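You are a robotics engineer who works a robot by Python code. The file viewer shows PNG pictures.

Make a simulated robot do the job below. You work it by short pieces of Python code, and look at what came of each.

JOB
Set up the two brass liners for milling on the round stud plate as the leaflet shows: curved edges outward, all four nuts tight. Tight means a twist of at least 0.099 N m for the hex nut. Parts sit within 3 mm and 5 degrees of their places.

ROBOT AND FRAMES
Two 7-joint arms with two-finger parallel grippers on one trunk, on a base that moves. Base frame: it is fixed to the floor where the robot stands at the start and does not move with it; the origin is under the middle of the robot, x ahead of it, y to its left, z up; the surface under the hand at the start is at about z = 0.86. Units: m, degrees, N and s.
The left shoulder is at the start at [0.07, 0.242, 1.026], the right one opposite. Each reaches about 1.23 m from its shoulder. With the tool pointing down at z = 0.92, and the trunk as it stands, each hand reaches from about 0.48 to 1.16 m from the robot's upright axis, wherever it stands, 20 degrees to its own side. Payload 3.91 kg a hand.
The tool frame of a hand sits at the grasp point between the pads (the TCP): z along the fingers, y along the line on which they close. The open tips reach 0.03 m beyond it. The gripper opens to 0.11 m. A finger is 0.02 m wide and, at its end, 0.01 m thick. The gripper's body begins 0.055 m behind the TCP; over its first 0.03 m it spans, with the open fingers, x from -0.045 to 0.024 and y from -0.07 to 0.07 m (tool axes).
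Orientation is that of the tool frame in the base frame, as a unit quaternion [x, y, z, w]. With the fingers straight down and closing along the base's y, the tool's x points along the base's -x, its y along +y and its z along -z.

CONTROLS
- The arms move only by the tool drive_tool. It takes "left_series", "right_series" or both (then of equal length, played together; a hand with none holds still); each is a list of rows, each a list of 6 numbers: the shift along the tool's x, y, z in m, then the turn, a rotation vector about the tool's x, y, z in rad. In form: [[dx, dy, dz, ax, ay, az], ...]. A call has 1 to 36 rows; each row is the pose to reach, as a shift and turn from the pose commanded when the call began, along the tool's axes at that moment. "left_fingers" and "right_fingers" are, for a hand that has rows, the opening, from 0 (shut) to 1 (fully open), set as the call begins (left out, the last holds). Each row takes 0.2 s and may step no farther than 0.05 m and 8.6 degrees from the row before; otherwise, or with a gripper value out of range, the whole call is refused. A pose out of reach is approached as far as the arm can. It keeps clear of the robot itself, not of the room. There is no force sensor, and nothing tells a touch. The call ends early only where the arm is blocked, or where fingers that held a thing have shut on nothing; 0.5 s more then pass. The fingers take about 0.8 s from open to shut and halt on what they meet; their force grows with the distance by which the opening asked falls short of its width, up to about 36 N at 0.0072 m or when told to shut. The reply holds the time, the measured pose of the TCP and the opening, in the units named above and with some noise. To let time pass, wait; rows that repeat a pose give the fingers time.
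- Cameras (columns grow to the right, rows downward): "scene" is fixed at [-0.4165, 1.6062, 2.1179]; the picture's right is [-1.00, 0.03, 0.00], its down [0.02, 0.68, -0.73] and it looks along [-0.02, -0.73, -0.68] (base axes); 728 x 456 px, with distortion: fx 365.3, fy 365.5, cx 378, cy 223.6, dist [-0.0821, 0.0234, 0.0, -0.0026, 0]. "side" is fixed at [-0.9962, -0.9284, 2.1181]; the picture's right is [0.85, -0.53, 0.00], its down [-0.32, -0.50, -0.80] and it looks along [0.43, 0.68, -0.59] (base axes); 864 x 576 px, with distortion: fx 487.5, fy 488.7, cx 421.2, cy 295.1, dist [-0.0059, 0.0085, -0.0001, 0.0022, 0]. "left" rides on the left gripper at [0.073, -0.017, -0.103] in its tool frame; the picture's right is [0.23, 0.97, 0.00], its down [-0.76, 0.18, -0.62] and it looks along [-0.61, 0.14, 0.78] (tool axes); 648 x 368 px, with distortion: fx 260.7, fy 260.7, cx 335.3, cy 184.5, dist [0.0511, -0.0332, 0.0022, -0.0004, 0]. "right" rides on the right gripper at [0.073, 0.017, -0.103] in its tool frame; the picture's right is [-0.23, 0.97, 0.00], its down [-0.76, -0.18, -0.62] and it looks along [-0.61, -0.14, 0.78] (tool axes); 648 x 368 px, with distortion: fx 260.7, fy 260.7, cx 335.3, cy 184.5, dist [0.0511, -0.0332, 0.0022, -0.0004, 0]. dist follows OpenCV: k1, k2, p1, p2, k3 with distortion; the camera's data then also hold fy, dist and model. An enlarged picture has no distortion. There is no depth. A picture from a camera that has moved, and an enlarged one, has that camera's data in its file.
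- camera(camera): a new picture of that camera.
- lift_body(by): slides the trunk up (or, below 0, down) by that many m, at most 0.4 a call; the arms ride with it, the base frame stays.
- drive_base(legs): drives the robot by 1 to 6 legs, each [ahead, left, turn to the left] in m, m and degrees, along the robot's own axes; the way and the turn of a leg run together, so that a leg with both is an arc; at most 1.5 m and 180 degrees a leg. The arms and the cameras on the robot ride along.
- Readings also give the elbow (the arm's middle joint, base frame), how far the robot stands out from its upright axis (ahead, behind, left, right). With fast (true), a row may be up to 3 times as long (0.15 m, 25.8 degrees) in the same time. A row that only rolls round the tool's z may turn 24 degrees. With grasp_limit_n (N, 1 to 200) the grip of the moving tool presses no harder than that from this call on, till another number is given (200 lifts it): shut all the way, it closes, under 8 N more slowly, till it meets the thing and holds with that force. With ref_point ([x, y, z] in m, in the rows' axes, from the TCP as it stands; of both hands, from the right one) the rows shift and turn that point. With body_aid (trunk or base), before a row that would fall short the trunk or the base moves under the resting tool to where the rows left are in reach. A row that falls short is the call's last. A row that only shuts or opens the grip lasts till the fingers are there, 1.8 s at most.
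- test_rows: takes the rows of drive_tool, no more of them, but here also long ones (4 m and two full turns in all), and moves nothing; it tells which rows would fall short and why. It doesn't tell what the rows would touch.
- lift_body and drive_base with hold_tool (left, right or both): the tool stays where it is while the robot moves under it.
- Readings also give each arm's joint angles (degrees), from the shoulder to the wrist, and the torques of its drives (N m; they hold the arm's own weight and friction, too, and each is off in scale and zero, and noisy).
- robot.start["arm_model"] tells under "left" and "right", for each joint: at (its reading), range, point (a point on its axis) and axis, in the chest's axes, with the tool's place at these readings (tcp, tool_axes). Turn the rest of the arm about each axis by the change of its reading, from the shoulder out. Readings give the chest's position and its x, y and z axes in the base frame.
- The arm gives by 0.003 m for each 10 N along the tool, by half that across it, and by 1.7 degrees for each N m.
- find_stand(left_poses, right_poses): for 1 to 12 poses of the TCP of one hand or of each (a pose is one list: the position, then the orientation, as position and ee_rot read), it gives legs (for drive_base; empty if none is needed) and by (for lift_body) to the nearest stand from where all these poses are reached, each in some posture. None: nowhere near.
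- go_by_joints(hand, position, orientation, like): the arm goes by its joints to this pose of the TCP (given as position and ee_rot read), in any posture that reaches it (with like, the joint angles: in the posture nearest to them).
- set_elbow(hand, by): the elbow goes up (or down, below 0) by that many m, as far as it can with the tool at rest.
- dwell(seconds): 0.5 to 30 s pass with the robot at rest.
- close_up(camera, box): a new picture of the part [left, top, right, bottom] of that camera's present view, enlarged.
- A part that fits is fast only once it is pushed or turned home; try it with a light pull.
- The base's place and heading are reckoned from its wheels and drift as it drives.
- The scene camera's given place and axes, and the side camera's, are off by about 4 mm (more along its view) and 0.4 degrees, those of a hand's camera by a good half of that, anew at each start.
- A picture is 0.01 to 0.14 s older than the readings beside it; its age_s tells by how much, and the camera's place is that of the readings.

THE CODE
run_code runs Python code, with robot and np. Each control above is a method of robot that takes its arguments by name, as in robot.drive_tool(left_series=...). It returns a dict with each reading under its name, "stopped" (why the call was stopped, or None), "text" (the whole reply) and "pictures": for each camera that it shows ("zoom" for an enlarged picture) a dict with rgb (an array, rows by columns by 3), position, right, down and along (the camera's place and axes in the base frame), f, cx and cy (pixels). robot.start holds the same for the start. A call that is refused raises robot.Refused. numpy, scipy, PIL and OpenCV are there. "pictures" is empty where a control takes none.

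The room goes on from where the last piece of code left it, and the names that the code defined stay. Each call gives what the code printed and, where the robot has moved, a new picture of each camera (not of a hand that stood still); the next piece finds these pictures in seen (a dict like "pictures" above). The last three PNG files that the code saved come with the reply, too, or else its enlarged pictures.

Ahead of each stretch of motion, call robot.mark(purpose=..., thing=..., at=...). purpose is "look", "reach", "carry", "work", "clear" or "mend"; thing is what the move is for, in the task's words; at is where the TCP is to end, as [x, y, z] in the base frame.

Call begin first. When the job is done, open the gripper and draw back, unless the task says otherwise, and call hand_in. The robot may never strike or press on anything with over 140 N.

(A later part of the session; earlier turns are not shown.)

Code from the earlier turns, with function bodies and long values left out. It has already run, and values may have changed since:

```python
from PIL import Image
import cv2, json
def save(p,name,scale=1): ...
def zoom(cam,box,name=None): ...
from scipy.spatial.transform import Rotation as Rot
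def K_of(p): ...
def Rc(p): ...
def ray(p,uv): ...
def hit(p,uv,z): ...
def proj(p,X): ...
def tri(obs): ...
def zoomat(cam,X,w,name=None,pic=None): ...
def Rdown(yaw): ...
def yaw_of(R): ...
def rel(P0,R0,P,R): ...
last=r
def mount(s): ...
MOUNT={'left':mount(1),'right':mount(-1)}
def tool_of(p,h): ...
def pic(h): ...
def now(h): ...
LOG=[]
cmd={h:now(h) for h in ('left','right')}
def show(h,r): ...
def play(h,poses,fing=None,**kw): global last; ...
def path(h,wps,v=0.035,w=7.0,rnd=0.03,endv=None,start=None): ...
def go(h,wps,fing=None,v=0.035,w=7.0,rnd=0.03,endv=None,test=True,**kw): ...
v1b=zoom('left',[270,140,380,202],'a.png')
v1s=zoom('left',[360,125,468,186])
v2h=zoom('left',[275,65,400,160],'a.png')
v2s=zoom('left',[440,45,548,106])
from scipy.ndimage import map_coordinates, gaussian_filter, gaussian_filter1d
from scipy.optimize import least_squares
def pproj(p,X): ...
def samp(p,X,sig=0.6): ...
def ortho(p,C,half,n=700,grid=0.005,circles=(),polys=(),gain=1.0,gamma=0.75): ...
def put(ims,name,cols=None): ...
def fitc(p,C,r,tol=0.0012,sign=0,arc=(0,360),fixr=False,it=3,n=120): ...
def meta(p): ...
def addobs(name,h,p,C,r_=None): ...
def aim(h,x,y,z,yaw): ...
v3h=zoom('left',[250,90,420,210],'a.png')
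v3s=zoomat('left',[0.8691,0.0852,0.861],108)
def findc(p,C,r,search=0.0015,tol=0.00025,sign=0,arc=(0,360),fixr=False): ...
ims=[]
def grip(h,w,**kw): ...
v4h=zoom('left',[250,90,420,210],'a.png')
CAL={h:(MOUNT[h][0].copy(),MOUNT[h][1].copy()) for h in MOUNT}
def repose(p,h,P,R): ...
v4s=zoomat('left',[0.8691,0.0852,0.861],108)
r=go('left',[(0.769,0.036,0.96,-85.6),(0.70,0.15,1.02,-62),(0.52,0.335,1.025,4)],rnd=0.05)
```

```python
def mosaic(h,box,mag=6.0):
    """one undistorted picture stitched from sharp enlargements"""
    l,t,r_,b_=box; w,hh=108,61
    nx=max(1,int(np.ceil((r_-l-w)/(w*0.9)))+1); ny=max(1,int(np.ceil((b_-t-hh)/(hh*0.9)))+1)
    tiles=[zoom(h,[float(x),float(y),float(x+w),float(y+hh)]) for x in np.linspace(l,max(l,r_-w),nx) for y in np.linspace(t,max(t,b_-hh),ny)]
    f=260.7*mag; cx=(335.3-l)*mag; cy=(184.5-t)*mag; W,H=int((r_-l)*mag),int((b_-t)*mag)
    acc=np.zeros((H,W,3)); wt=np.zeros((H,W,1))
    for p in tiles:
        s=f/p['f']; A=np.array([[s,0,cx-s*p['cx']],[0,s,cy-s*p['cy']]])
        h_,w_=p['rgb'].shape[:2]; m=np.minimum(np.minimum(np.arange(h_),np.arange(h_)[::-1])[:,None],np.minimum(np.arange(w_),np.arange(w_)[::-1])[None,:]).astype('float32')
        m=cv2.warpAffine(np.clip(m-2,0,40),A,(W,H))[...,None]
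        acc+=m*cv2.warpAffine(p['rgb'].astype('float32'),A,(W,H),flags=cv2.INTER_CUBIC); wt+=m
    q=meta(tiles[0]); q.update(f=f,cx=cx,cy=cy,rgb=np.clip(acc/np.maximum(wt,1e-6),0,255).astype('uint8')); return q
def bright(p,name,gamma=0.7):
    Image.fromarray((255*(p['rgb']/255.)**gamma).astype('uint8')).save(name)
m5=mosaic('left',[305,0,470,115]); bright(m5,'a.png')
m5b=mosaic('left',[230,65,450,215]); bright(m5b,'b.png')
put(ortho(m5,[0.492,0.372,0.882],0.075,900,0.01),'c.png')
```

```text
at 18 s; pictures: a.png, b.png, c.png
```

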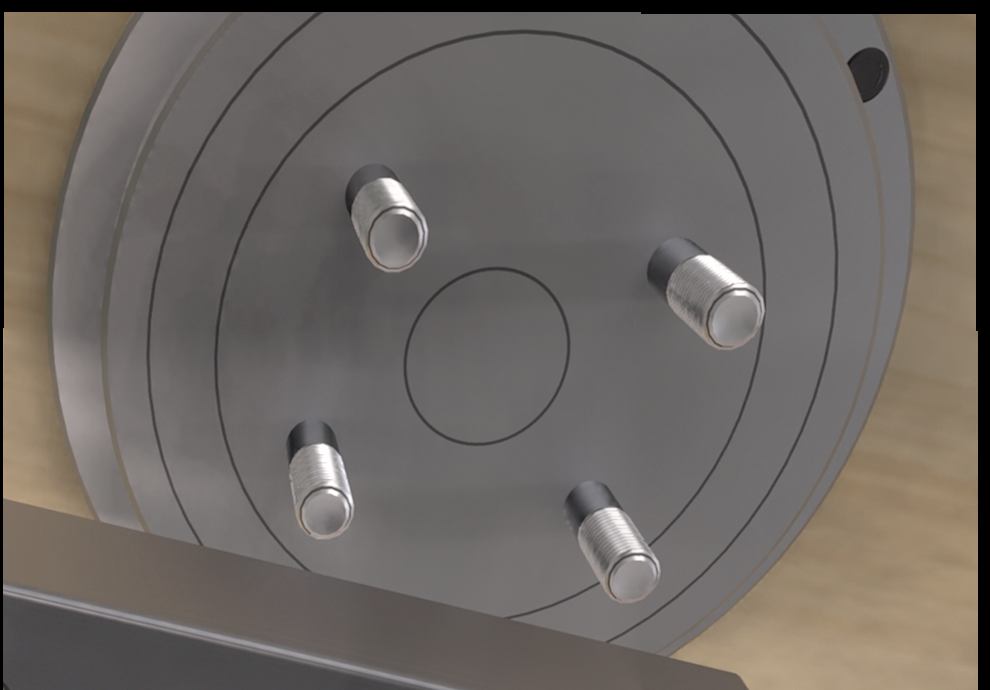

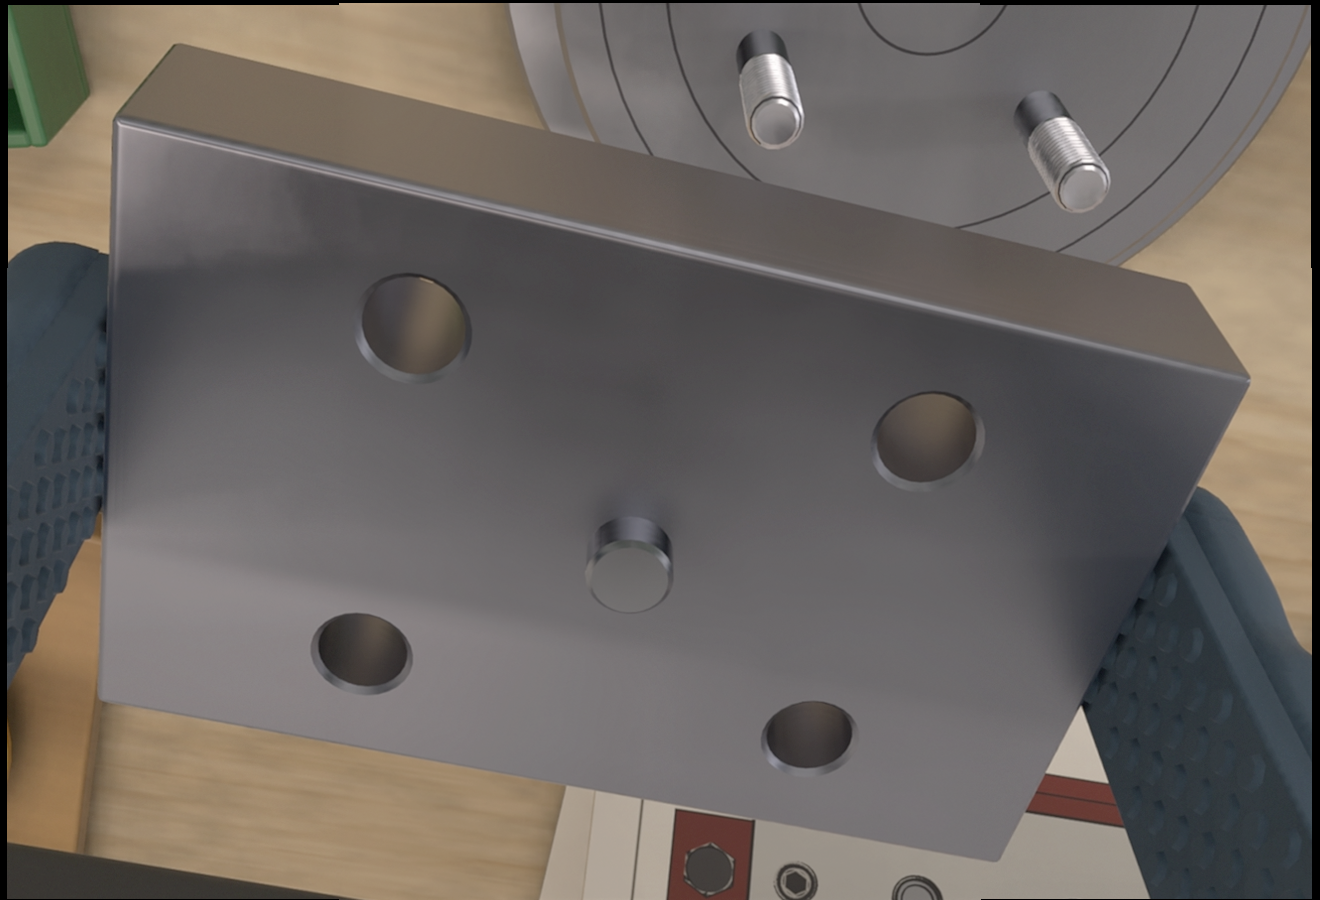

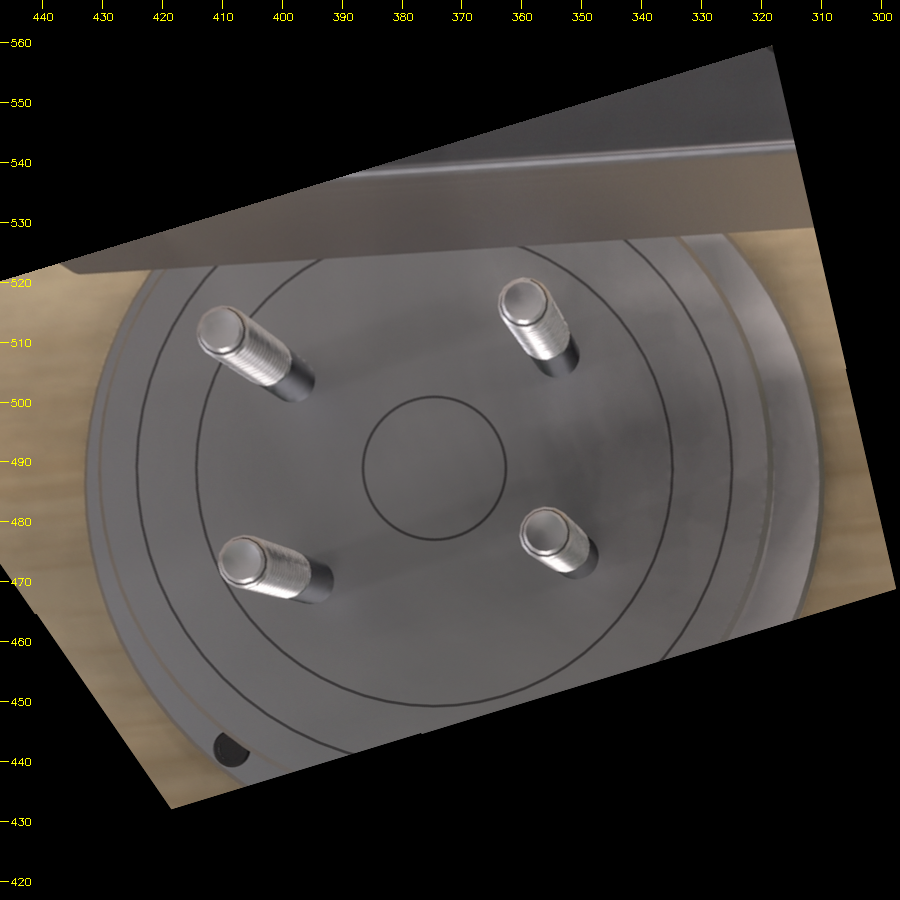

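```python
def xf(p,P,R):
    """the picture's camera, expressed in a frame with origin P and axes R"""
    q=dict(p); Ri=R.inv(); q['position']=Ri.apply(p['position']-np.array(P))
    for k in ('right','down','along'): q[k]=Ri.apply(p[k])
    return q
def nudge(p,x):
    q=dict(p); R=Rot.from_rotvec(np.radians(x[3:6])); q['position']=R.apply(p['position'])+x[:3]*1e-3
    for k in ('right','down','along'): q[k]=R.apply(p[k])
    return q
def Rz(a): return Rot.from_euler('z',a,degrees=True)
_sm={}
def samp(p,X,sig=0.6):
    key=(id(p['rgb']),sig)
    if key not in _sm:
        if len(_sm)>8: _sm.clear()
        im=p['rgb'].astype('float32'); bad=cv2.dilate((im.sum(2)==0).astype('uint8'),np.ones((5,5)))>0 if p['rgb'].shape[1]!=648 else None
        im=cv2.GaussianBlur(im,(0,0),sig)
        if bad is not None: im[bad]=np.nan
        _sm[key]=(p['rgb'],im)
    im=_sm[key][1]; uv=pproj(p,X)
    return np.stack([map_coordinates(im[...,k],[uv[...,1],uv[...,0]],order=1,cval=np.nan) for k in range(3)],-1).astype(float)
def edges(p,X,N,tol,kind=0,thr=0.0):
    """X: points, N: normals; kind 0 any edge, +-1 signed, 'line' dark line"""
    t=np.linspace(-tol,tol,61); dt=t[1]-t[0]; sg=max(1,(0.00014 if kind=='line' else 0.00007)/dt); pad=int(3*sg); t=np.arange(-30-pad,31+pad)*dt
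    I=samp(p,X[:,None,:]+N[:,None,:]*t[None,:,None]); ok=~np.isnan(I).any((1,2)); I=np.nan_to_num(I)
    if kind=='line':
        J=I.sum(2); g=gaussian_filter1d(J-J.mean(1,keepdims=True),sg,axis=1,order=2,mode='nearest')*sg*sg
    else:
        G=gaussian_filter1d(I,sg,axis=1,order=1,mode='nearest')*sg; g=np.linalg.norm(G,axis=2) if kind==0 else kind*G.sum(2)
    g=g[:,pad:-pad]; t=t[pad:-pad]; j=g.argmax(1); ok&=(j>0)&(j<60)&(g.max(1)>thr)
    return pproj(p,(X+N*t[j][:,None])[ok])
def circ_edges(p,C,r,tol,kind=0,arc=(0,360),n=90,thr=0.0):
    a=np.radians(np.linspace(*arc,n,endpoint=False)); U=np.c_[np.cos(a),np.sin(a),0*a]
    return edges(p,np.array(C)+r*U,U,tol,kind,thr)
def phit(p,uv,z):
    uv=np.asarray(uv,float); v=np.stack([(uv[...,0]-p['cx'])/p['f'],(uv[...,1]-p['cy'])/p['f'],np.ones(uv.shape[:-1])],-1)@Rc(p).T
    return p['position']+v*((z-p['position'][2])/v[...,2:3])
def fitpose(p,model,par=(),tols=(0.0008,0.0004,0.00025,0.0002),tilt_sd=10.,par_sd=1.0,verbose=True):
    """model(par)-> list of (C,r,kind,arc,n); moves the camera in the model's frame"""
    par=np.array(par,float); x=np.r_[np.zeros(6),par]
    for tol in tols:
        q=nudge(p,x); E=[circ_edges(q,C,r_,tol,k,arc,n,thr=0.8) for C,r_,k,arc,n in model(x[6:])]
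        def parts(x):
            q=nudge(p,x)
            return [(np.linalg.norm(phit(q,e,C[2])[:,:2]-C[:2],axis=1)-r_)*1e3 for e,(C,r_,_,_,_) in zip(E,model(x[6:]))]
        def fn(x):
            d=np.concatenate(parts(x))/0.05
            return np.r_[np.sign(d)*np.sqrt(np.log1p(d*d))*0.5,x[3:5]/tilt_sd,x[5]/3,x[:3]/10,(x[6:]-par)/par_sd]
        x=least_squares(fn,x).x
    if verbose: print('fit',x,'inl',[int((abs(d)<0.08).sum()) for d in parts(x)])
    return nudge(p,x),x[6:]
def overlay(p,circles,name=None,gamma=0.7,crop=None,scale=1):
    im=np.ascontiguousarray((255*(p['rgb']/255.)**gamma).astype('uint8'))
    for c_ in circles:
        C,r_=c_[0],c_[1]; arc=c_[3] if len(c_)>3 else (0,360); a=np.radians(np.linspace(*arc,int(np.clip(r_*6000,24,120)),endpoint=False))
        for u,v in pproj(p,np.array(C)+r_*np.c_[np.cos(a),np.sin(a),0*a]): cv2.circle(im,(int(u*16),int(v*16)),14,(0,255,0),-1,cv2.LINE_AA,4)
    if crop: im=im[crop[1]:crop[3],crop[0]:crop[2]]
    if scale!=1: im=cv2.resize(im,None,fx=scale,fy=scale,interpolation=cv2.INTER_CUBIC)
    if name: Image.fromarray(im).save(name)
    return im
SG=[(1,1),(1,-1),(-1,1),(-1,-1)]
SB=0.0222
def blockmodel(q): return [(np.array([sx*q[0]*1e-3,sy*SB,0]),q[1]*1e-3,0,(0,360),90) for sx,sy in SG]
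Pc,Rcm=cmd['left']
pb=xf(repose(m5b,'left',Pc,Rcm),Pc+np.array([-0.001,0,-0.0165]),Rz(4))
print(phit(pb,[(414,328),(928,441),(362,653),(808,738)],0))
hb=phit(pb,[(414,328),(928,441),(362,653),(808,738)],0); pb=nudge(pb,np.r_[-hb.mean(0)*1e3,0,0,0])
pb2,qb=fitpose(pb,blockmodel,[16.8,4.83],tols=(0.0003,0.0002,0.0002)); overlay(pb2,blockmodel(qb),'a.png')
for z in (0.915,0.92,0.925):
    s_=phit(m5,[(395,238),(734,318),(324,512),(633,579)],z); print(z,s_.mean(0),np.linalg.norm(s_[0]-s_[1]),np.linalg.norm(s_[0]-s_[2]),np.degrees(np.arctan2(*(s_[1]+s_[3]-s_[0]-s_[2])[1::-1])))
```

```text
[[-0.0149 -0.0217  0.    ]
 [-0.0147  0.0226  0.    ]
 [ 0.0188 -0.0218  0.    ]
 [ 0.0191  0.0224  0.    ]]
fit [-0.2827  0.0174  0.2018 -0.5267 -0.2723 -0.0656 16.9477  4.8448] inl [82, 90, 72, 71]
0.915 [0.4887 0.374  0.915 ] 0.044106462565320054 0.03340207772881603 95.2650357045154
0.92 [0.4878 0.3726 0.92  ] 0.043079297624348444 0.032624199812448615 95.26503570451537
0.925 [0.4868 0.3713 0.925 ] 0.04205213268337683 0.03184632189608119 95.26503570451533
at 18 s; pictures: a.png
```

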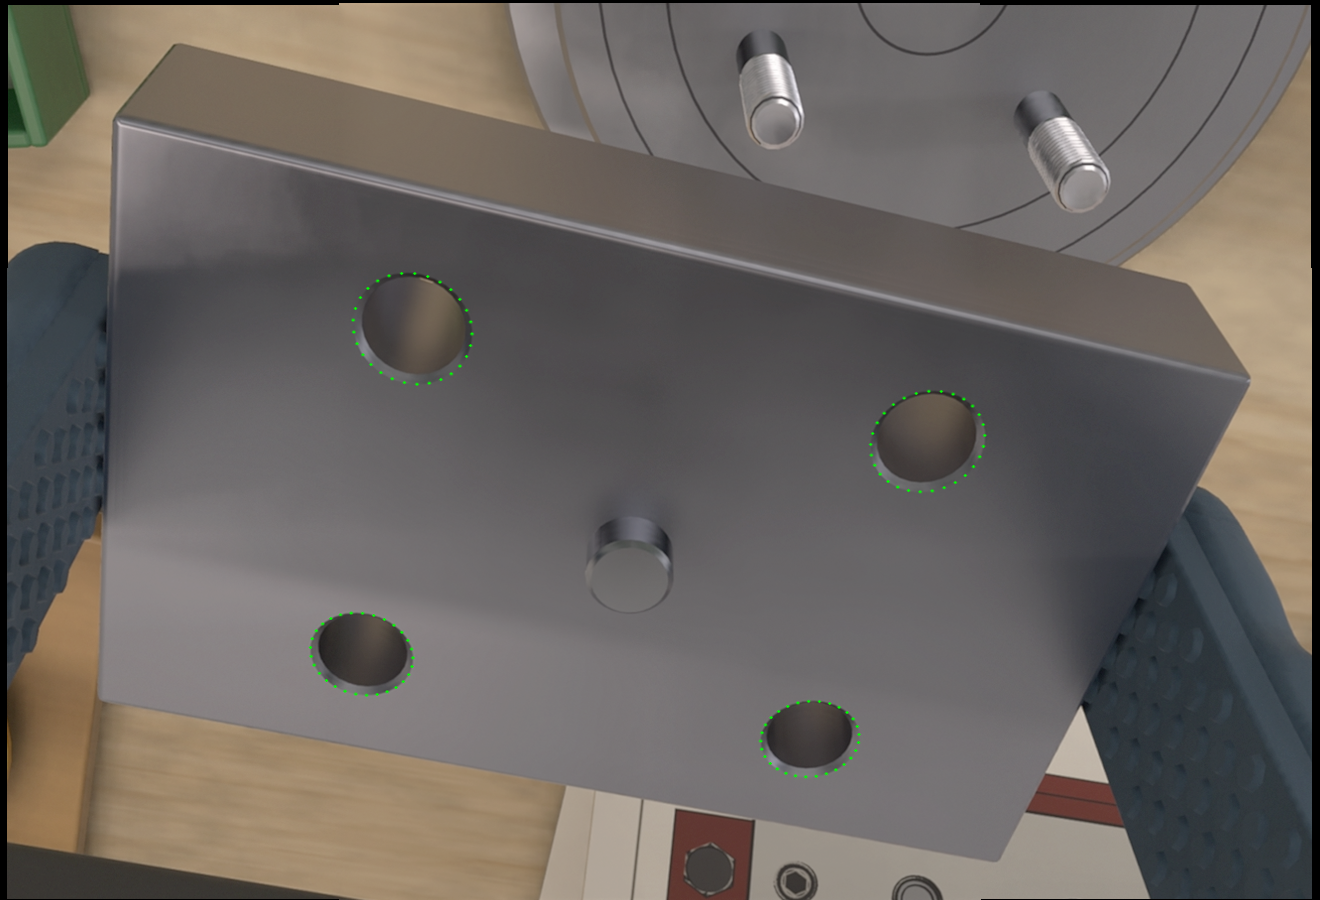

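```python
SA=0.0169
def toward(p,C,half=80):
    a=np.degrees(np.arctan2(p['position'][1]-C[1],p['position'][0]-C[0])); return (a-half,a+half)
def away(p,C,half=80):
    a=toward(p,C,half); return (a[0]+180,a[1]+180)
PL=np.array([0.4891,0.3746,0.881]); PLY=5.27
pp=xf(m5,PL,Rz(PLY))
def platemodel(q):
    m=[(np.zeros(3),q[i]*1e-3,'line',(0,360),n) for i,n in zip(range(3),(90,180,180))]
    for sx,sy in SG:
        C=np.array([sx*q[3]*1e-3,sy*SB,0]); m.append((C,q[4]*1e-3,1,toward(pp,C,75),30))
        m.append((C+[0,0,q[5]*1e-3],q[6]*1e-3,0,(0,360),60))
    return m
pp2,qp=fitpose(pp,platemodel,[12.05,39.95,49.9,16.85,3.6,32.5,3.0]); overlay(pp2,platemodel(qp),'a.png',crop=(250,130,800,630),scale=2)
def obj_in_tool(p_obj,h):
    P,R=tool_of2(p_obj,h); return R.inv().apply(-P),R.inv()
def tool_of2(p,h):
    t,M=CAL[h]; R=Rot.from_matrix(Rc(p)@M.T); return np.array(p['position'])-R.apply(t),R
for q in (pb2,pp2):
    P,R=tool_of2(q,'left'); print(P*1e3,(R*Rdown(0).inv()).as_rotvec(degrees=True))
im=m5['rgb'][220:370,630:790]; Image.fromarray(im).resize((960,900),Image.BICUBIC).save('b.png')
```

```text
fit [ 0.0853 -0.1021 -0.596   0.0928 -0.0082 -0.1317 11.9306 39.7545 49.7083 16.9244  3.7877 31.6968  3.3985] inl [90, 147, 106, 19, 29, 25, 35, 22, 39, 30, 30]
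[-1.438  -0.2791 16.6999] [-0.5267 -0.2723 -0.0656]
[ 26.5078 -40.7912 145.109 ] [ 0.0672 -0.0649 -1.6391]
at 18 s; pictures: a.png, b.png
```

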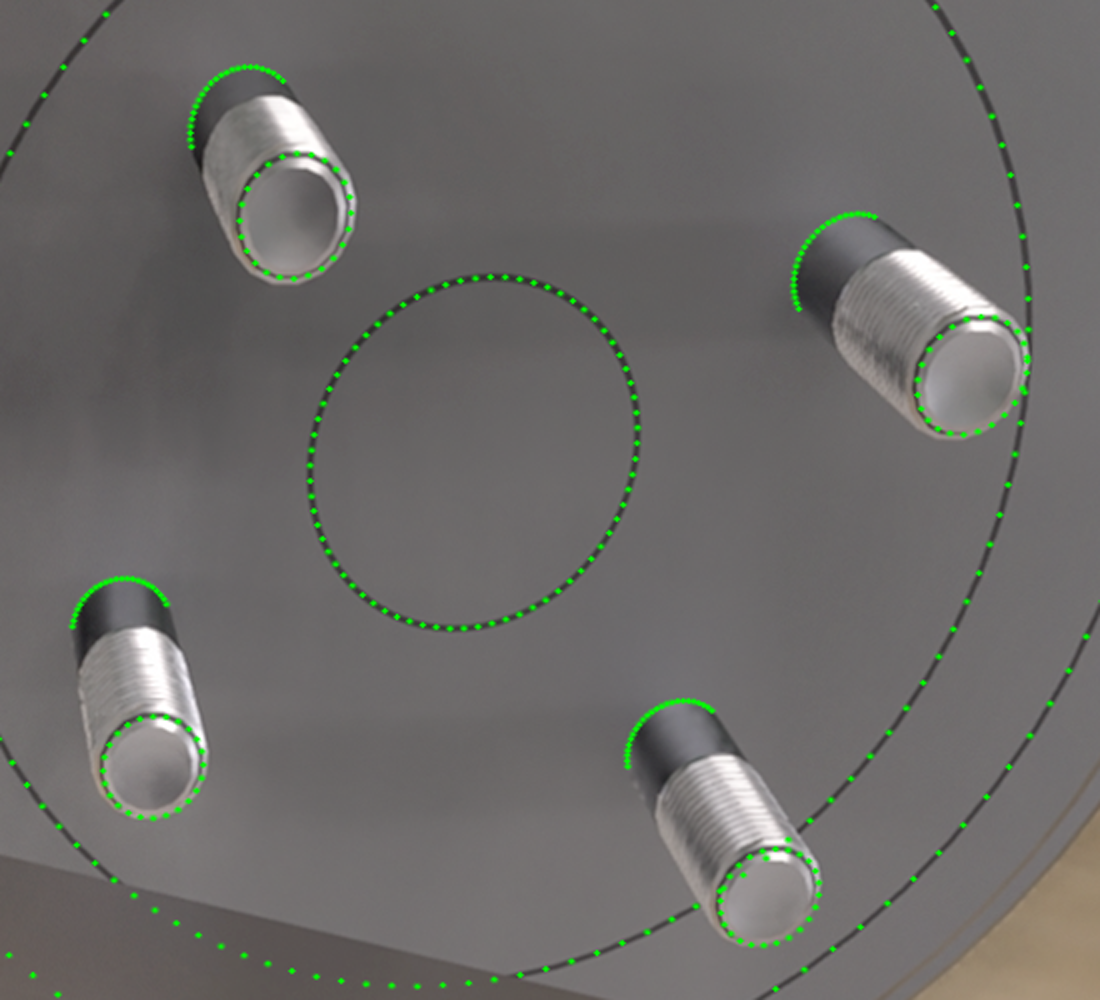

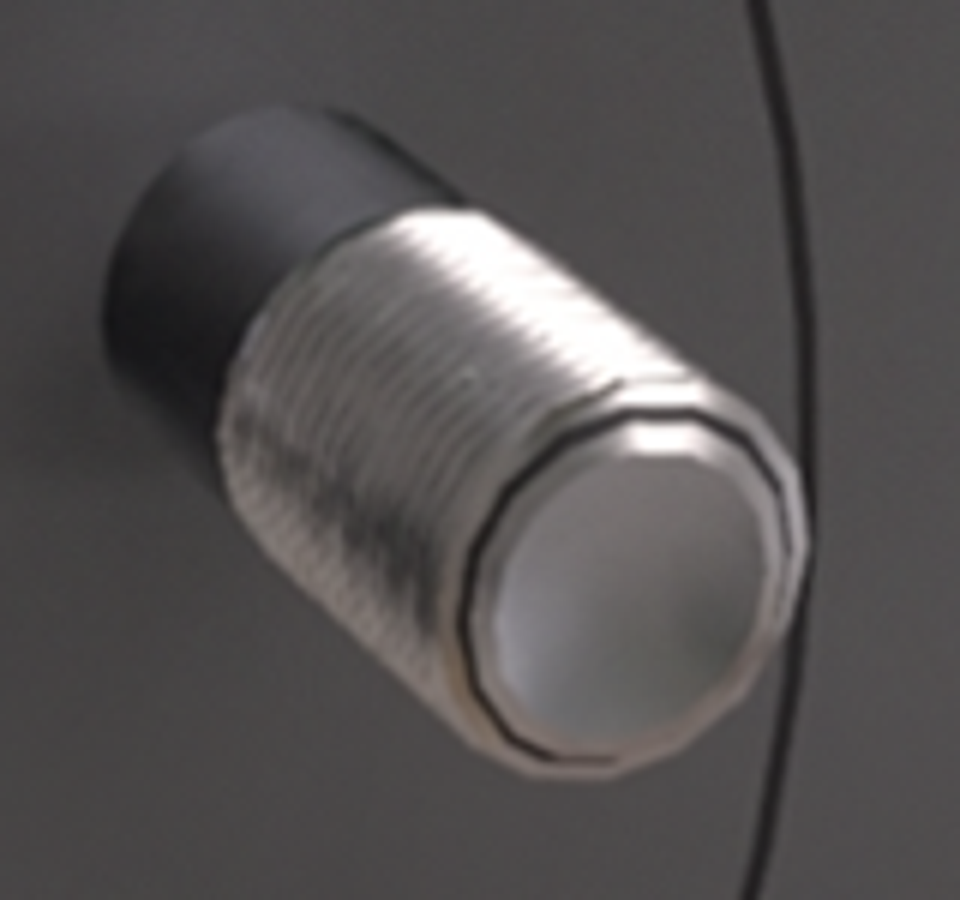

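```python
SA=0.0170; SB=0.02233; HS=0.0327
def scaled(p,s):
    q=dict(p); q['position']=p['position']*s; return q
def platemodel0(p,tops=True,feet=SG):
    m=[(np.zeros(3),r_,'line',(0,360),n) for r_,n in ((0.012,90),(0.040,240),(0.050,240))]
    for sx,sy in feet:
        C=np.array([sx*SA,sy*SB,0]); m.append((C,0.00381,1,toward(p,C,75),40))
        if tops: m.append((C+[0,0,0.0319],0.00342,'line',toward(p,C,110),40))
    return m
pp3,_=fitpose(scaled(pp2,1.006),lambda q:platemodel0(pp2))
def blockmodel(q): return [(np.array([sx*SA,sy*SB,0]),q[0]*1e-3,0,(0,360),90) for sx,sy in SG]+[(np.array([sx*SA,sy*SB,-q[2]*1e-3]),q[1]*1e-3,1,away(pb2,[sx*SA,sy*SB],120),60) for sx,sy in SG]
pb3,qb=fitpose(scaled(pb2,1.006),blockmodel,[4.85,4.25,0.6],tols=(0.00025,0.0002,0.00015,0.00015))
print(phit(pb3,[(114,120),(1250,379),(1000,863),(99,700)],-0.0005)*1e3)
for z in (-0.018,-0.019,-0.020): print(z,phit(pb3,[(177,43),(1188,283)],z)*1e3)
for q in (pb3,pp3):
    P,R=tool_of2(q,'left'); print(P*1e3,(R*Rdown(0).inv()).as_rotvec(degrees=True))
print('pin top',[phit(pb3,(629,581),z)*1e3 for z in (0.004,0.005,0.006)])
put(ortho(pb3,[0,0,0],0.052,1000,0.005,polys=[[(0.0285,0.047),(0.0285,-0.047),(-0.0285,-0.047),(-0.0285,0.047)]]),'a.png')
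```

```text
fit [-0.0345 -0.0092  0.1802 -0.2814 -0.0524  0.0033] inl [90, 198, 142, 24, 28, 33, 40, 24, 35, 40, 39]
fit [ 0.0349 -0.0012 -0.0406  0.0411  0.1941  0.0265  4.8685  4.2566  0.6361] inl [82, 90, 82, 77, 58, 59, 54, 51]
[[-28.3788 -46.858   -0.5   ]
 [-28.6851  46.8054  -0.5   ]
 [ 28.9151  47.2209  -0.5   ]
 [ 28.963  -46.7498  -0.5   ]]
-0.018 [[-29.3712 -46.2474 -18.    ]
 [-29.5243  45.8986 -18.    ]]
-0.019 [[-29.042  -46.4625 -19.    ]
 [-29.1961  46.3492 -19.    ]]
-0.02 [[-28.7127 -46.6777 -20.    ]
 [-28.868   46.7997 -20.    ]]
[-1.7936 -0.3911 17.3824] [-0.4857 -0.0783 -0.0383]
[ 26.0592 -40.4132 147.0014] [-0.2134 -0.1213 -1.6356]
pin top [array([0.3154, 0.0507, 4.    ]), array([-0.331 , -0.0912,  5.    ]), array([-0.9775, -0.2331,  6.    ])]
at 18 s; pictures: a.png
```

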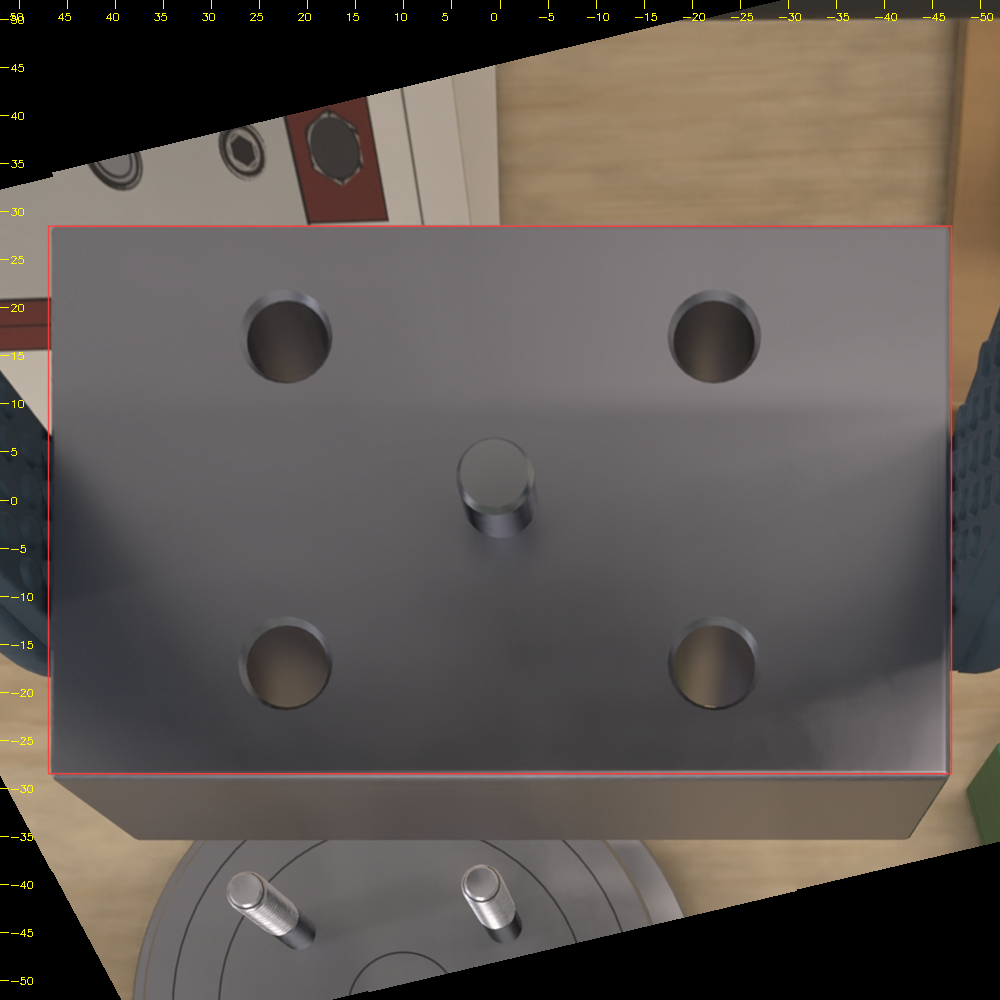

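```python
def shift_to(h,p_obj,target,yaw_t=None):
    """waypoint that takes the tool from its seen pose in an object's frame to target there"""
    P,R=tool_of2(p_obj,h); Pc,Rcm=cmd[h]; yo=yaw_of(R); yc=yaw_of(Rcm)
    d=Rz(yc-yo).apply(np.array(target)-P); dy=0 if yaw_t is None else (yaw_t-yo+180)%360-180
    return tuple(Pc+d)+(yc+dy,)
def frame_from(h,p_obj):
    P,R=tool_of2(p_obj,h); Pc,Rcm=cmd[h]; a=yaw_of(Rcm)-yaw_of(R); return Pc-Rz(a).apply(P),a
PLc=frame_from('left',pp3); print(PLc)
TB=tool_of2(pb3,'left')[0]
wp=shift_to('left',pp3,TB+[0,0,0.0203+HS+0.004],0.0); print(wp)
r=go('left',[(wp[0],wp[1],wp[2]+0.02,wp[3]),wp],v=0.025,rnd=0.015,endv=0.003)
m6=mosaic('left',[220,0,490,200])
p6=xf(repose(m6,'left',*cmd['left']),PLc[0],Rz(PLc[1]))
p6,_=fitpose(p6,lambda q:platemodel0(p6,False,SG[2:]),tols=(0.002,0.001,0.0005,0.00025,0.0002),tilt_sd=0.1)
overlay(p6,platemodel0(p6,False,SG[2:]),'a.png')
def say(p,h='left'):
    P,R=tool_of2(p,h); y=yaw_of(R); print('tool',np.round(P*1e3,2),'yaw %.2f'%y,'tilt(own)',np.round((Rz(-y)*R*Rdown(0).inv()).as_rotvec(degrees=True)[:2],2))
say(p6)
def conv(X,pa,pb_): return (np.array(X)-pa['position'])@Rc(pa)@Rc(pb_).T+pb_['position']
print(1e3*(conv([[sx*SA,sy*SB,-0.0203] for sx,sy in SG],pb3,p6)-[[sx*SA,sy*SB,HS] for sx,sy in SG]))
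```

```text
(array([0.4901, 0.3727, 0.878 ]), np.float64(5.635849975527083))
(np.float64(0.4883513926716074), np.float64(0.37209335837353713), np.float64(0.9523809573419173), np.float64(5.635849975527094))
left t 20.1 P [0.4863 0.3708 0.9551] yaw 5.69 err mm [-2.08 -1.33  2.75] rot [-0.16  0.16  0.06] w 0.094 stopped None
   q [63.9, 80.2, -80.7, 137.7, 74.7, -82.1, 63.8] tau [18.86, 12.88, 16.77, 6.68, -0.4, 0.51, -0.42] elbow [0.186, 0.7666, 1.2271]
fit [-0.4745 -0.1325  0.6026 -0.0196 -0.0126  1.1391] inl [7, 10, 12, 11, 8]
tool [-2.28 -0.53 74.98] yaw 1.14 tilt(own) [-0.02 -0.01]
[[-1.0032  0.5434  4.7668]
 [-0.0858  0.5543  4.4036]
 [-0.996  -0.1554  4.8058]
 [-0.0786 -0.1445  4.4426]]
at 20 s; pictures: scene, left, side, a.png
```

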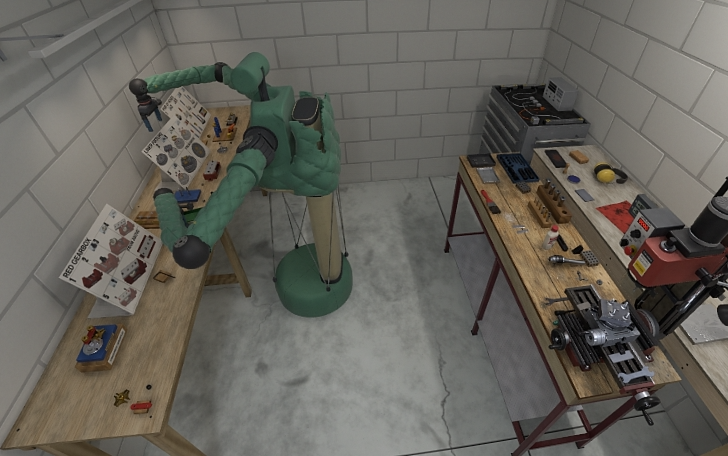

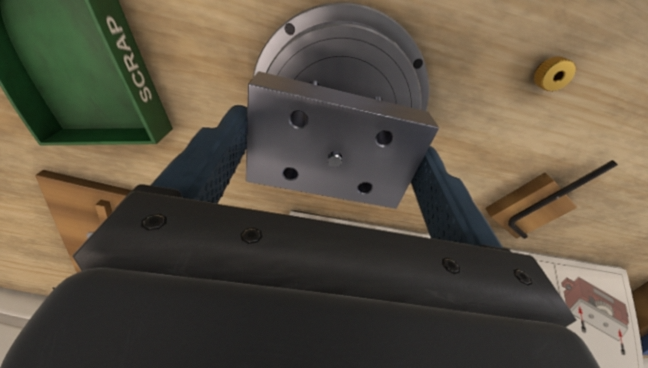

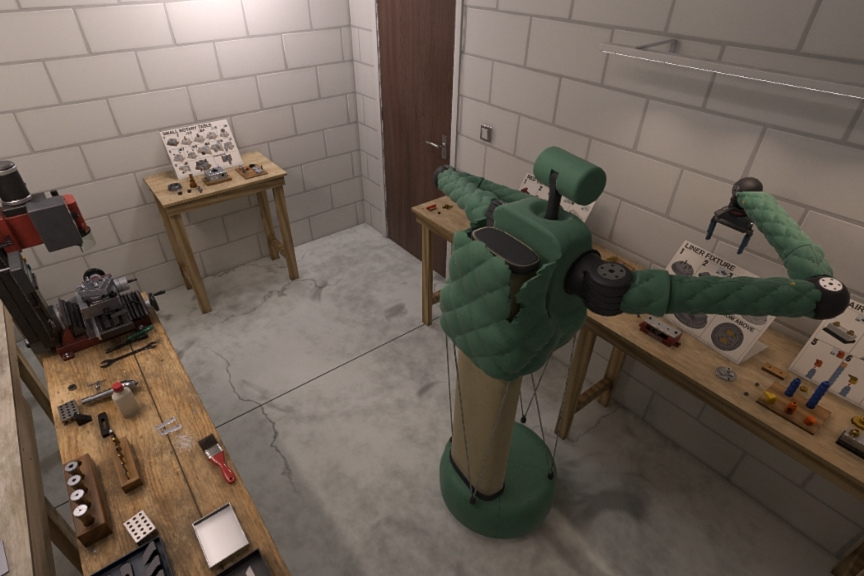

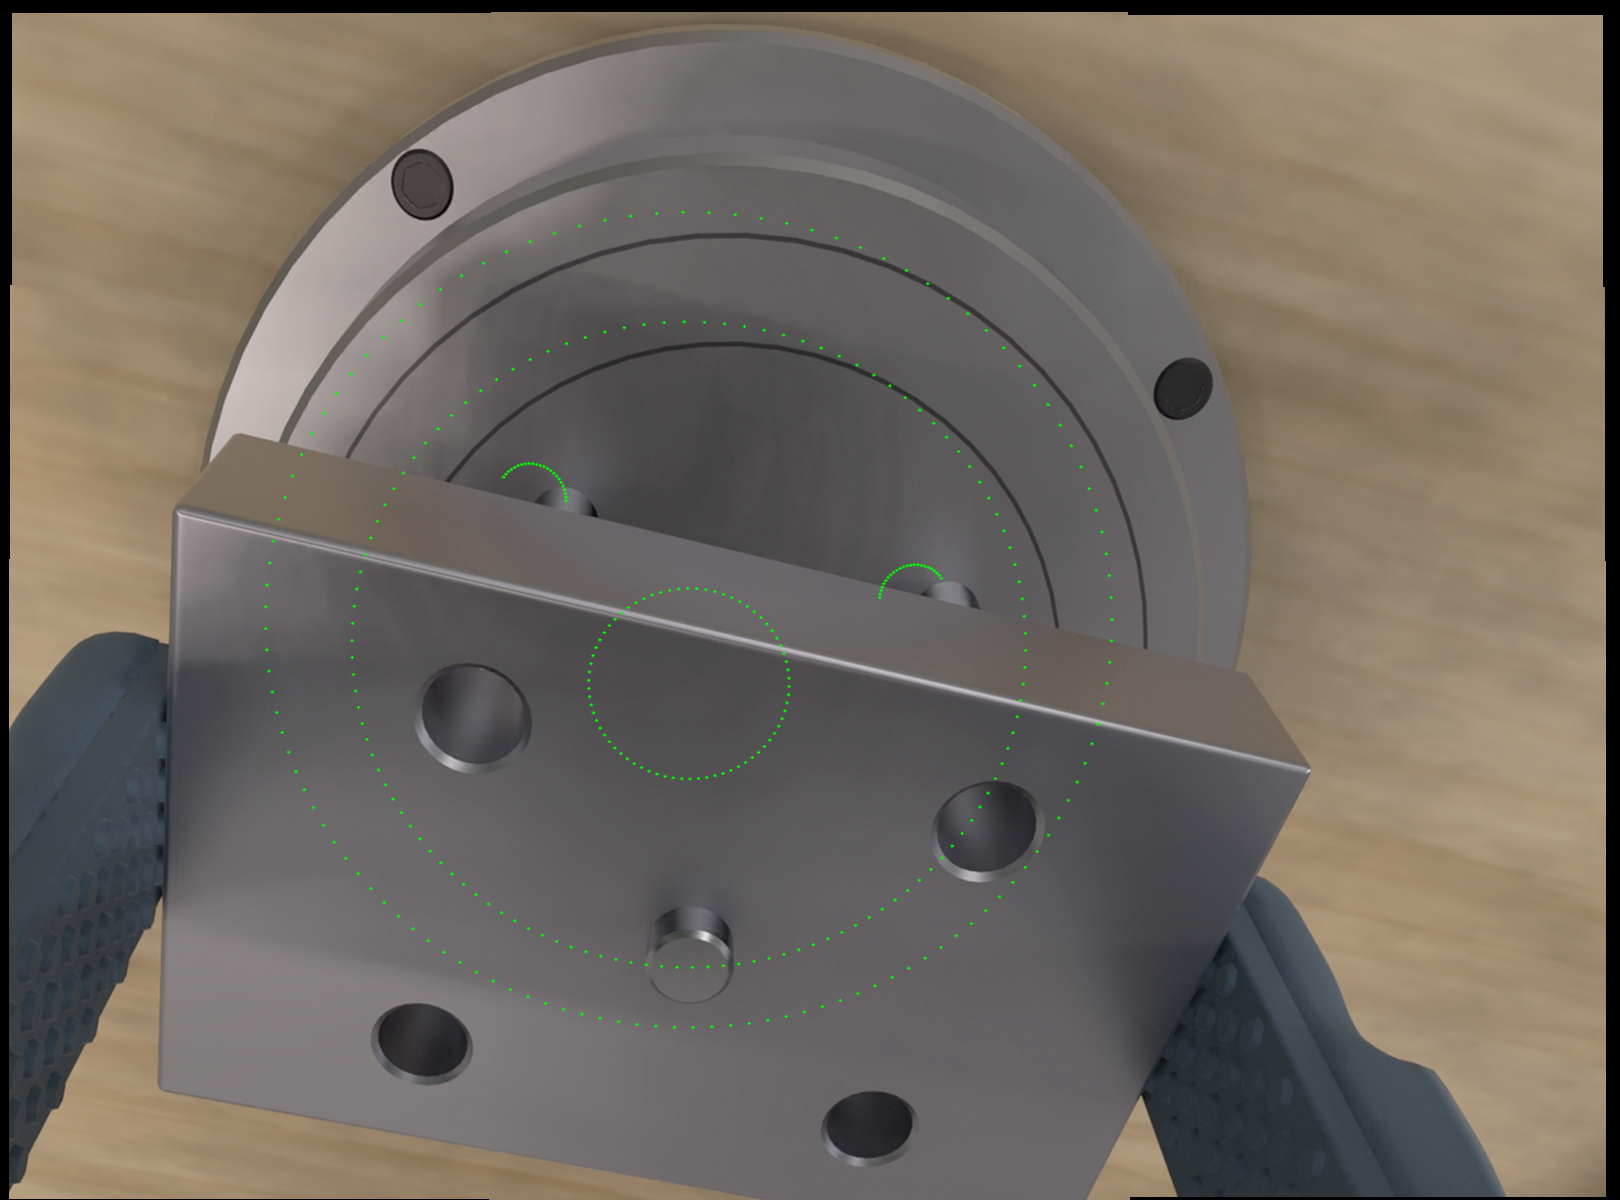

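```python
def coarse(p,model,rng=0.006,step=0.0002):
    """shift the camera in x,y so that the model's curves lie on edges"""
    im=cv2.GaussianBlur(p['rgb'].astype('float32').sum(2),(0,0),1.5)
    gx=cv2.Sobel(im,cv2.CV_32F,1,0)/8; gy=cv2.Sobel(im,cv2.CV_32F,0,1)/8
    X=[];T=[]
    for C,r_,k,arc,n in model:
        a=np.radians(np.linspace(*arc,max(12,n//2),endpoint=False)); X.append(C+r_*np.c_[np.cos(a),np.sin(a),0*a]); T.append(np.c_[-np.sin(a),np.cos(a),0*a])
    X=np.vstack(X);T=np.vstack(T); t=pproj(p,X+T*1e-4)-pproj(p,X); t/=np.linalg.norm(t,axis=1,keepdims=True)
    g=np.arange(-rng,rng+1e-9,step); D=np.stack(list(np.meshgrid(g,g,indexing='ij'))+[np.zeros((len(g),len(g)))],-1)
    uv=pproj(p,X[None,None]+D[:,:,None,:]); co=[uv[...,1],uv[...,0]]
    a_,b_=map_coordinates(gx,co,order=1),map_coordinates(gy,co,order=1)
    gn=abs(-a_*t[:,1]+b_*t[:,0]); gt=abs(a_*t[:,0]+b_*t[:,1])
    S=gaussian_filter(np.clip(gn-2*gt,0,8).sum(2),0.7); i,j=np.unravel_index(S.argmax(),S.shape)
    return nudge(p,np.r_[-g[i]*1e3,-g[j]*1e3,0,0,0,0])
p6=xf(repose(m6,'left',*cmd['left']),PLc[0],Rz(PLc[1]))
md=platemodel0(p6,False,SG[2:])[1:]
p6=coarse(p6,md); say(p6)
for sd in (10,0.1):
    p6b,_=fitpose(p6,lambda q:md,tols=(0.001,0.0005,0.00025,0.0002),tilt_sd=sd); say(p6b)
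    print(1e3*(conv([[sx*SA,sy*SB,-0.0203] for sx,sy in SG],pb3,p6b)-[[sx*SA,sy*SB,HS] for sx,sy in SG]))
overlay(p6b,md,'a.png')
for z in (-0.012,-0.014,-0.016): print(phit(p6b,[(422,184),(1183,389)],z)*1e3)
for L in LOG[-2:]: print(L[5]['left_position'],L[1],L[3],L[5]['chest position'],L[5]['chest axes'])
```

```text
tool [-3.39 -4.79 74.38] yaw 0.00 tilt(own) [-0.  0.]
fit [ 0.2069  0.0468 -0.4966 -0.2109 -0.1859  0.217 ] inl [88, 93, 14, 20]
tool [-3.41 -4.48 73.89] yaw 0.22 tilt(own) [-0.21 -0.19]
[[-1.6489 -3.8286  3.6536]
 [-1.4492 -3.8276  3.4398]
 [-1.6485 -3.9803  3.59  ]
 [-1.4488 -3.9793  3.3762]]
fit [ 0.2164  0.0635 -0.623  -0.016  -0.0409  0.2736] inl [90, 94, 14, 19]
tool [-3.21 -4.72 73.76] yaw 0.27 tilt(own) [-0.02 -0.04]
[[-1.564  -3.9221  3.5511]
 [-1.3209 -3.9199  3.1851]
 [-1.5635 -4.1073  3.5733]
 [-1.3204 -4.1052  3.2072]]
[[-43.8591 -43.2455 -12.    ]
 [-43.8615  42.9357 -12.    ]]
[[-43.5163 -43.4702 -14.    ]
 [-43.5187  43.6244 -14.    ]]
[[-43.1736 -43.6949 -16.    ]
 [-43.176   44.313  -16.    ]]
[0.5204, 0.3371, 1.0278] [0.5192 0.3368 1.0268] [0.52  0.335 1.025] [0.0101, 0.0021, 1.2756] [[1.0, 0.0, -0.0082], [0.0, 1.0, -0.0013], [0.0082, 0.0013, 1.0]]
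[0.4873, 0.3693, 0.9539] [0.4863 0.3708 0.9551] [0.4884 0.3721 0.9524] [0.0099, 0.0022, 1.2757] [[1.0, 0.0, -0.0081], [0.0, 1.0, -0.0014], [0.0081, 0.0014, 1.0]]
at 20 s; pictures: a.png
```

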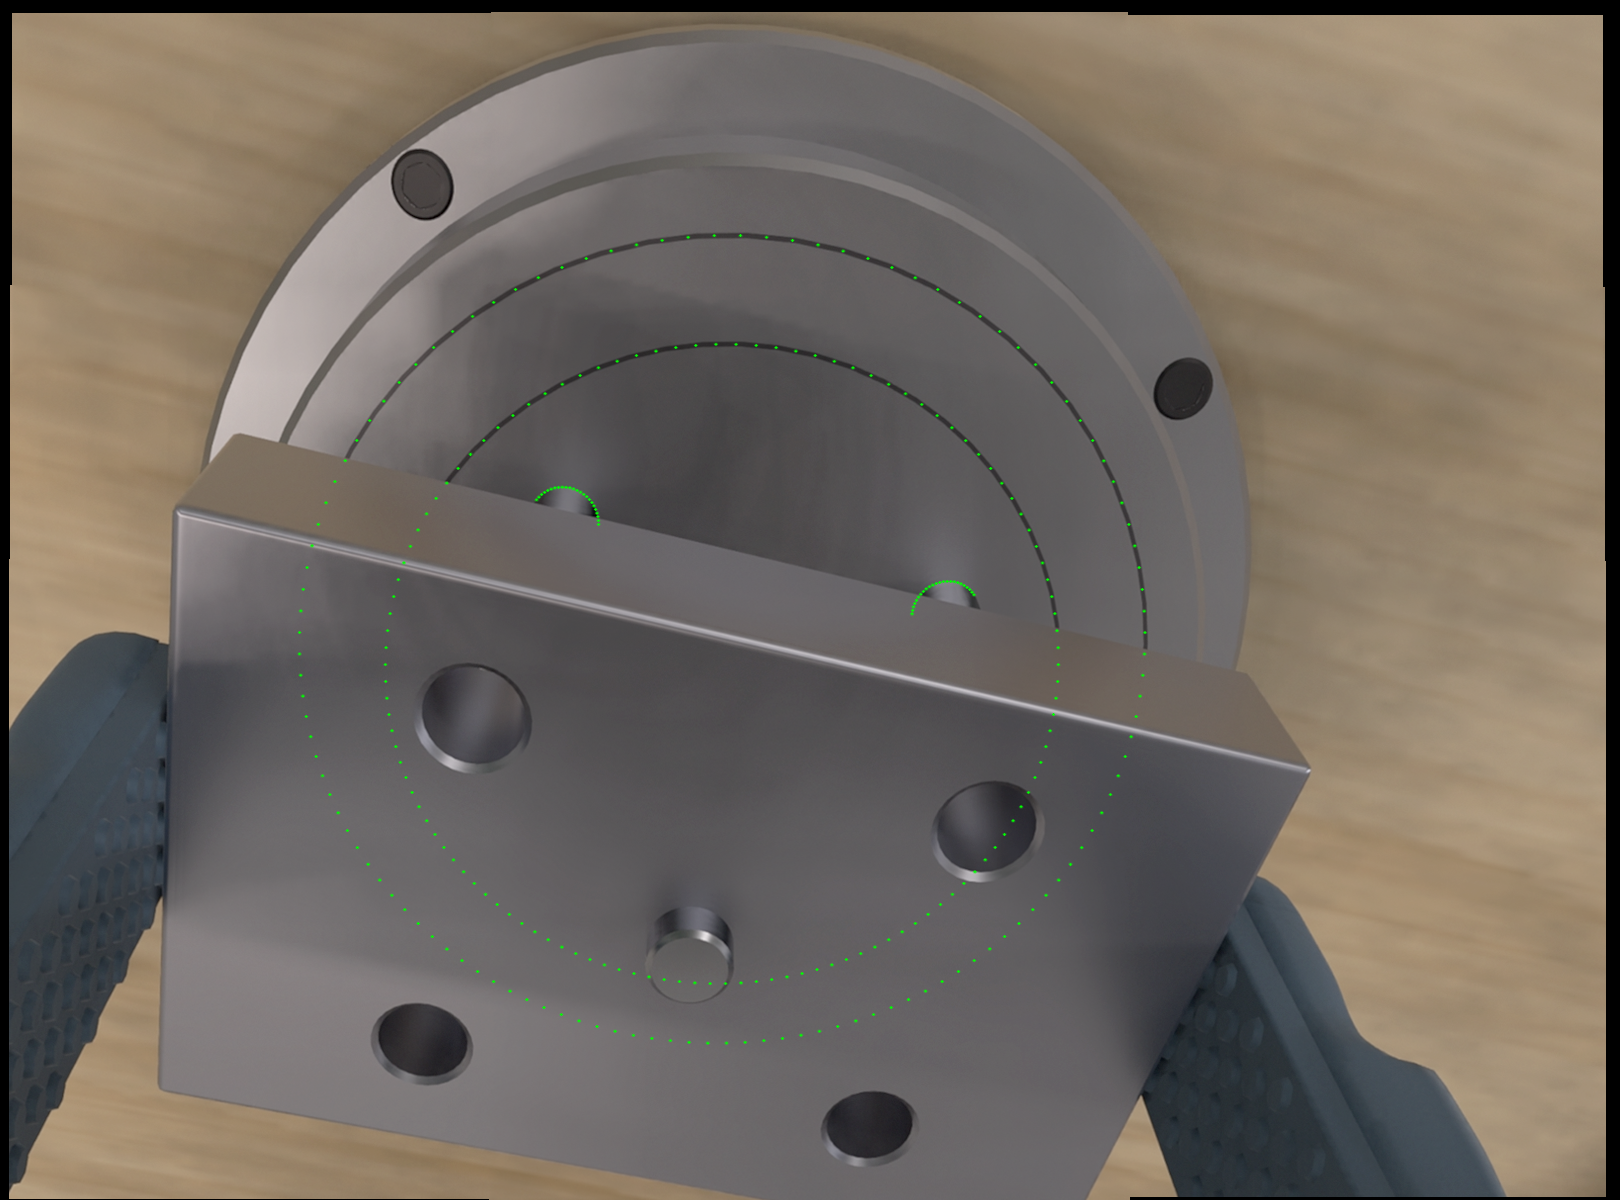

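```python
p6b,_=fitpose(p6,lambda q:md,tols=(0.001,0.0005,0.00025,0.0002),tilt_sd=10,verbose=False)
p6c,qs=fitpose(p6b,lambda q:md+[(np.array([-q[0],sy*q[0],q[1]])*1e-3,q[2]*1e-3,1,(0,360),60) for sy in (1,-1)],[43.6,-13.8,3.6],tols=(0.0006,0.0003,0.0002)); say(p6c)
SCR=qs*1e-3
def screws(): return [(np.array([sx*SCR[0],sy*SCR[0],SCR[1]]),SCR[2],1,(0,360),60) for sx,sy in SG]
def est(h):
    """mean of the two noisy pose readings"""
    P,R=now(h); P2=np.array(last[h+'_position']); R2=Rot.from_quat(last[h+'_ee_rot'])
    return (P+P2)/2,Rot.concatenate([R,R2]).mean()
def frame_est(h,p_obj):
    P,R=tool_of2(p_obj,h); Pc,Rcm=est(h); a=yaw_of(Rcm)-yaw_of(R); return Pc-Rz(a).apply(P),a
PLe=frame_est('left',p6c); print(PLe)
wp=shift_to('left',p6c,TB+[0,0,0.0203+HS+0.0015],0.0); print(wp)
r=go('left',[wp],v=0.003)
def see_plate_block():
    m=mosaic('left',[220,0,490,140])
    p=xf(repose(m,'left',*est('left')),PLe[0],Rz(PLe[1])); md=platemodel0(p,False,SG[2:])[1:]+screws()[2:]
    p,_=fitpose(coarse(p,md,0.004),lambda q:md,tols=(0.001,0.0005,0.00025,0.0002),tilt_sd=1); say(p)
    print(1e3*(conv([[sx*SA,sy*SB,-0.0203] for sx,sy in SG],pb3,p)-[[sx*SA,sy*SB,HS] for sx,sy in SG]))
    overlay(p,md,'a.png',scale=0.6); return p
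p7=see_plate_block()
```

```text
fit [ -0.0113  -0.009    0.0277  -0.0854   0.058   -0.0471  43.4963 -13.9158   3.319 ] inl [88, 94, 14, 20, 60, 54]
tool [-3.35 -4.38 73.93] yaw 0.17 tilt(own) [-0.3  -0.13]
(array([0.4897, 0.3747, 0.8806]), np.float64(5.484033304128948))
(np.float64(0.4895212801202595), np.float64(0.3762123227975058), np.float64(0.9503340859738929), np.float64(5.466109950765458))
left t 20.8 P [0.4889 0.3747 0.9519] yaw 5.66 err mm [-0.59 -1.5   1.58] rot [-0.22  0.08  0.19] w 0.094 stopped None
   q [63.8, 80.4, -80.7, 137.2, 74.7, -81.8, 63.2] tau [19.07, 12.16, 17.0, 6.53, -0.5, 0.36, -0.39] elbow [0.1831, 0.7703, 1.2276]
fit [-0.2711 -0.0653  0.55   -0.1529 -0.2284  0.037 ] inl [91, 97, 22, 25, 60, 51]
tool [-1.05 -0.41 71.77] yaw 0.19 tilt(own) [-0.31 -0.12]
[[0.6805 0.1665 1.4656]
 [0.8581 0.1671 1.3319]
 [0.6808 0.0314 1.4416]
 [0.8583 0.032  1.308 ]]
at 21 s; pictures: scene, left, side, a.png
```

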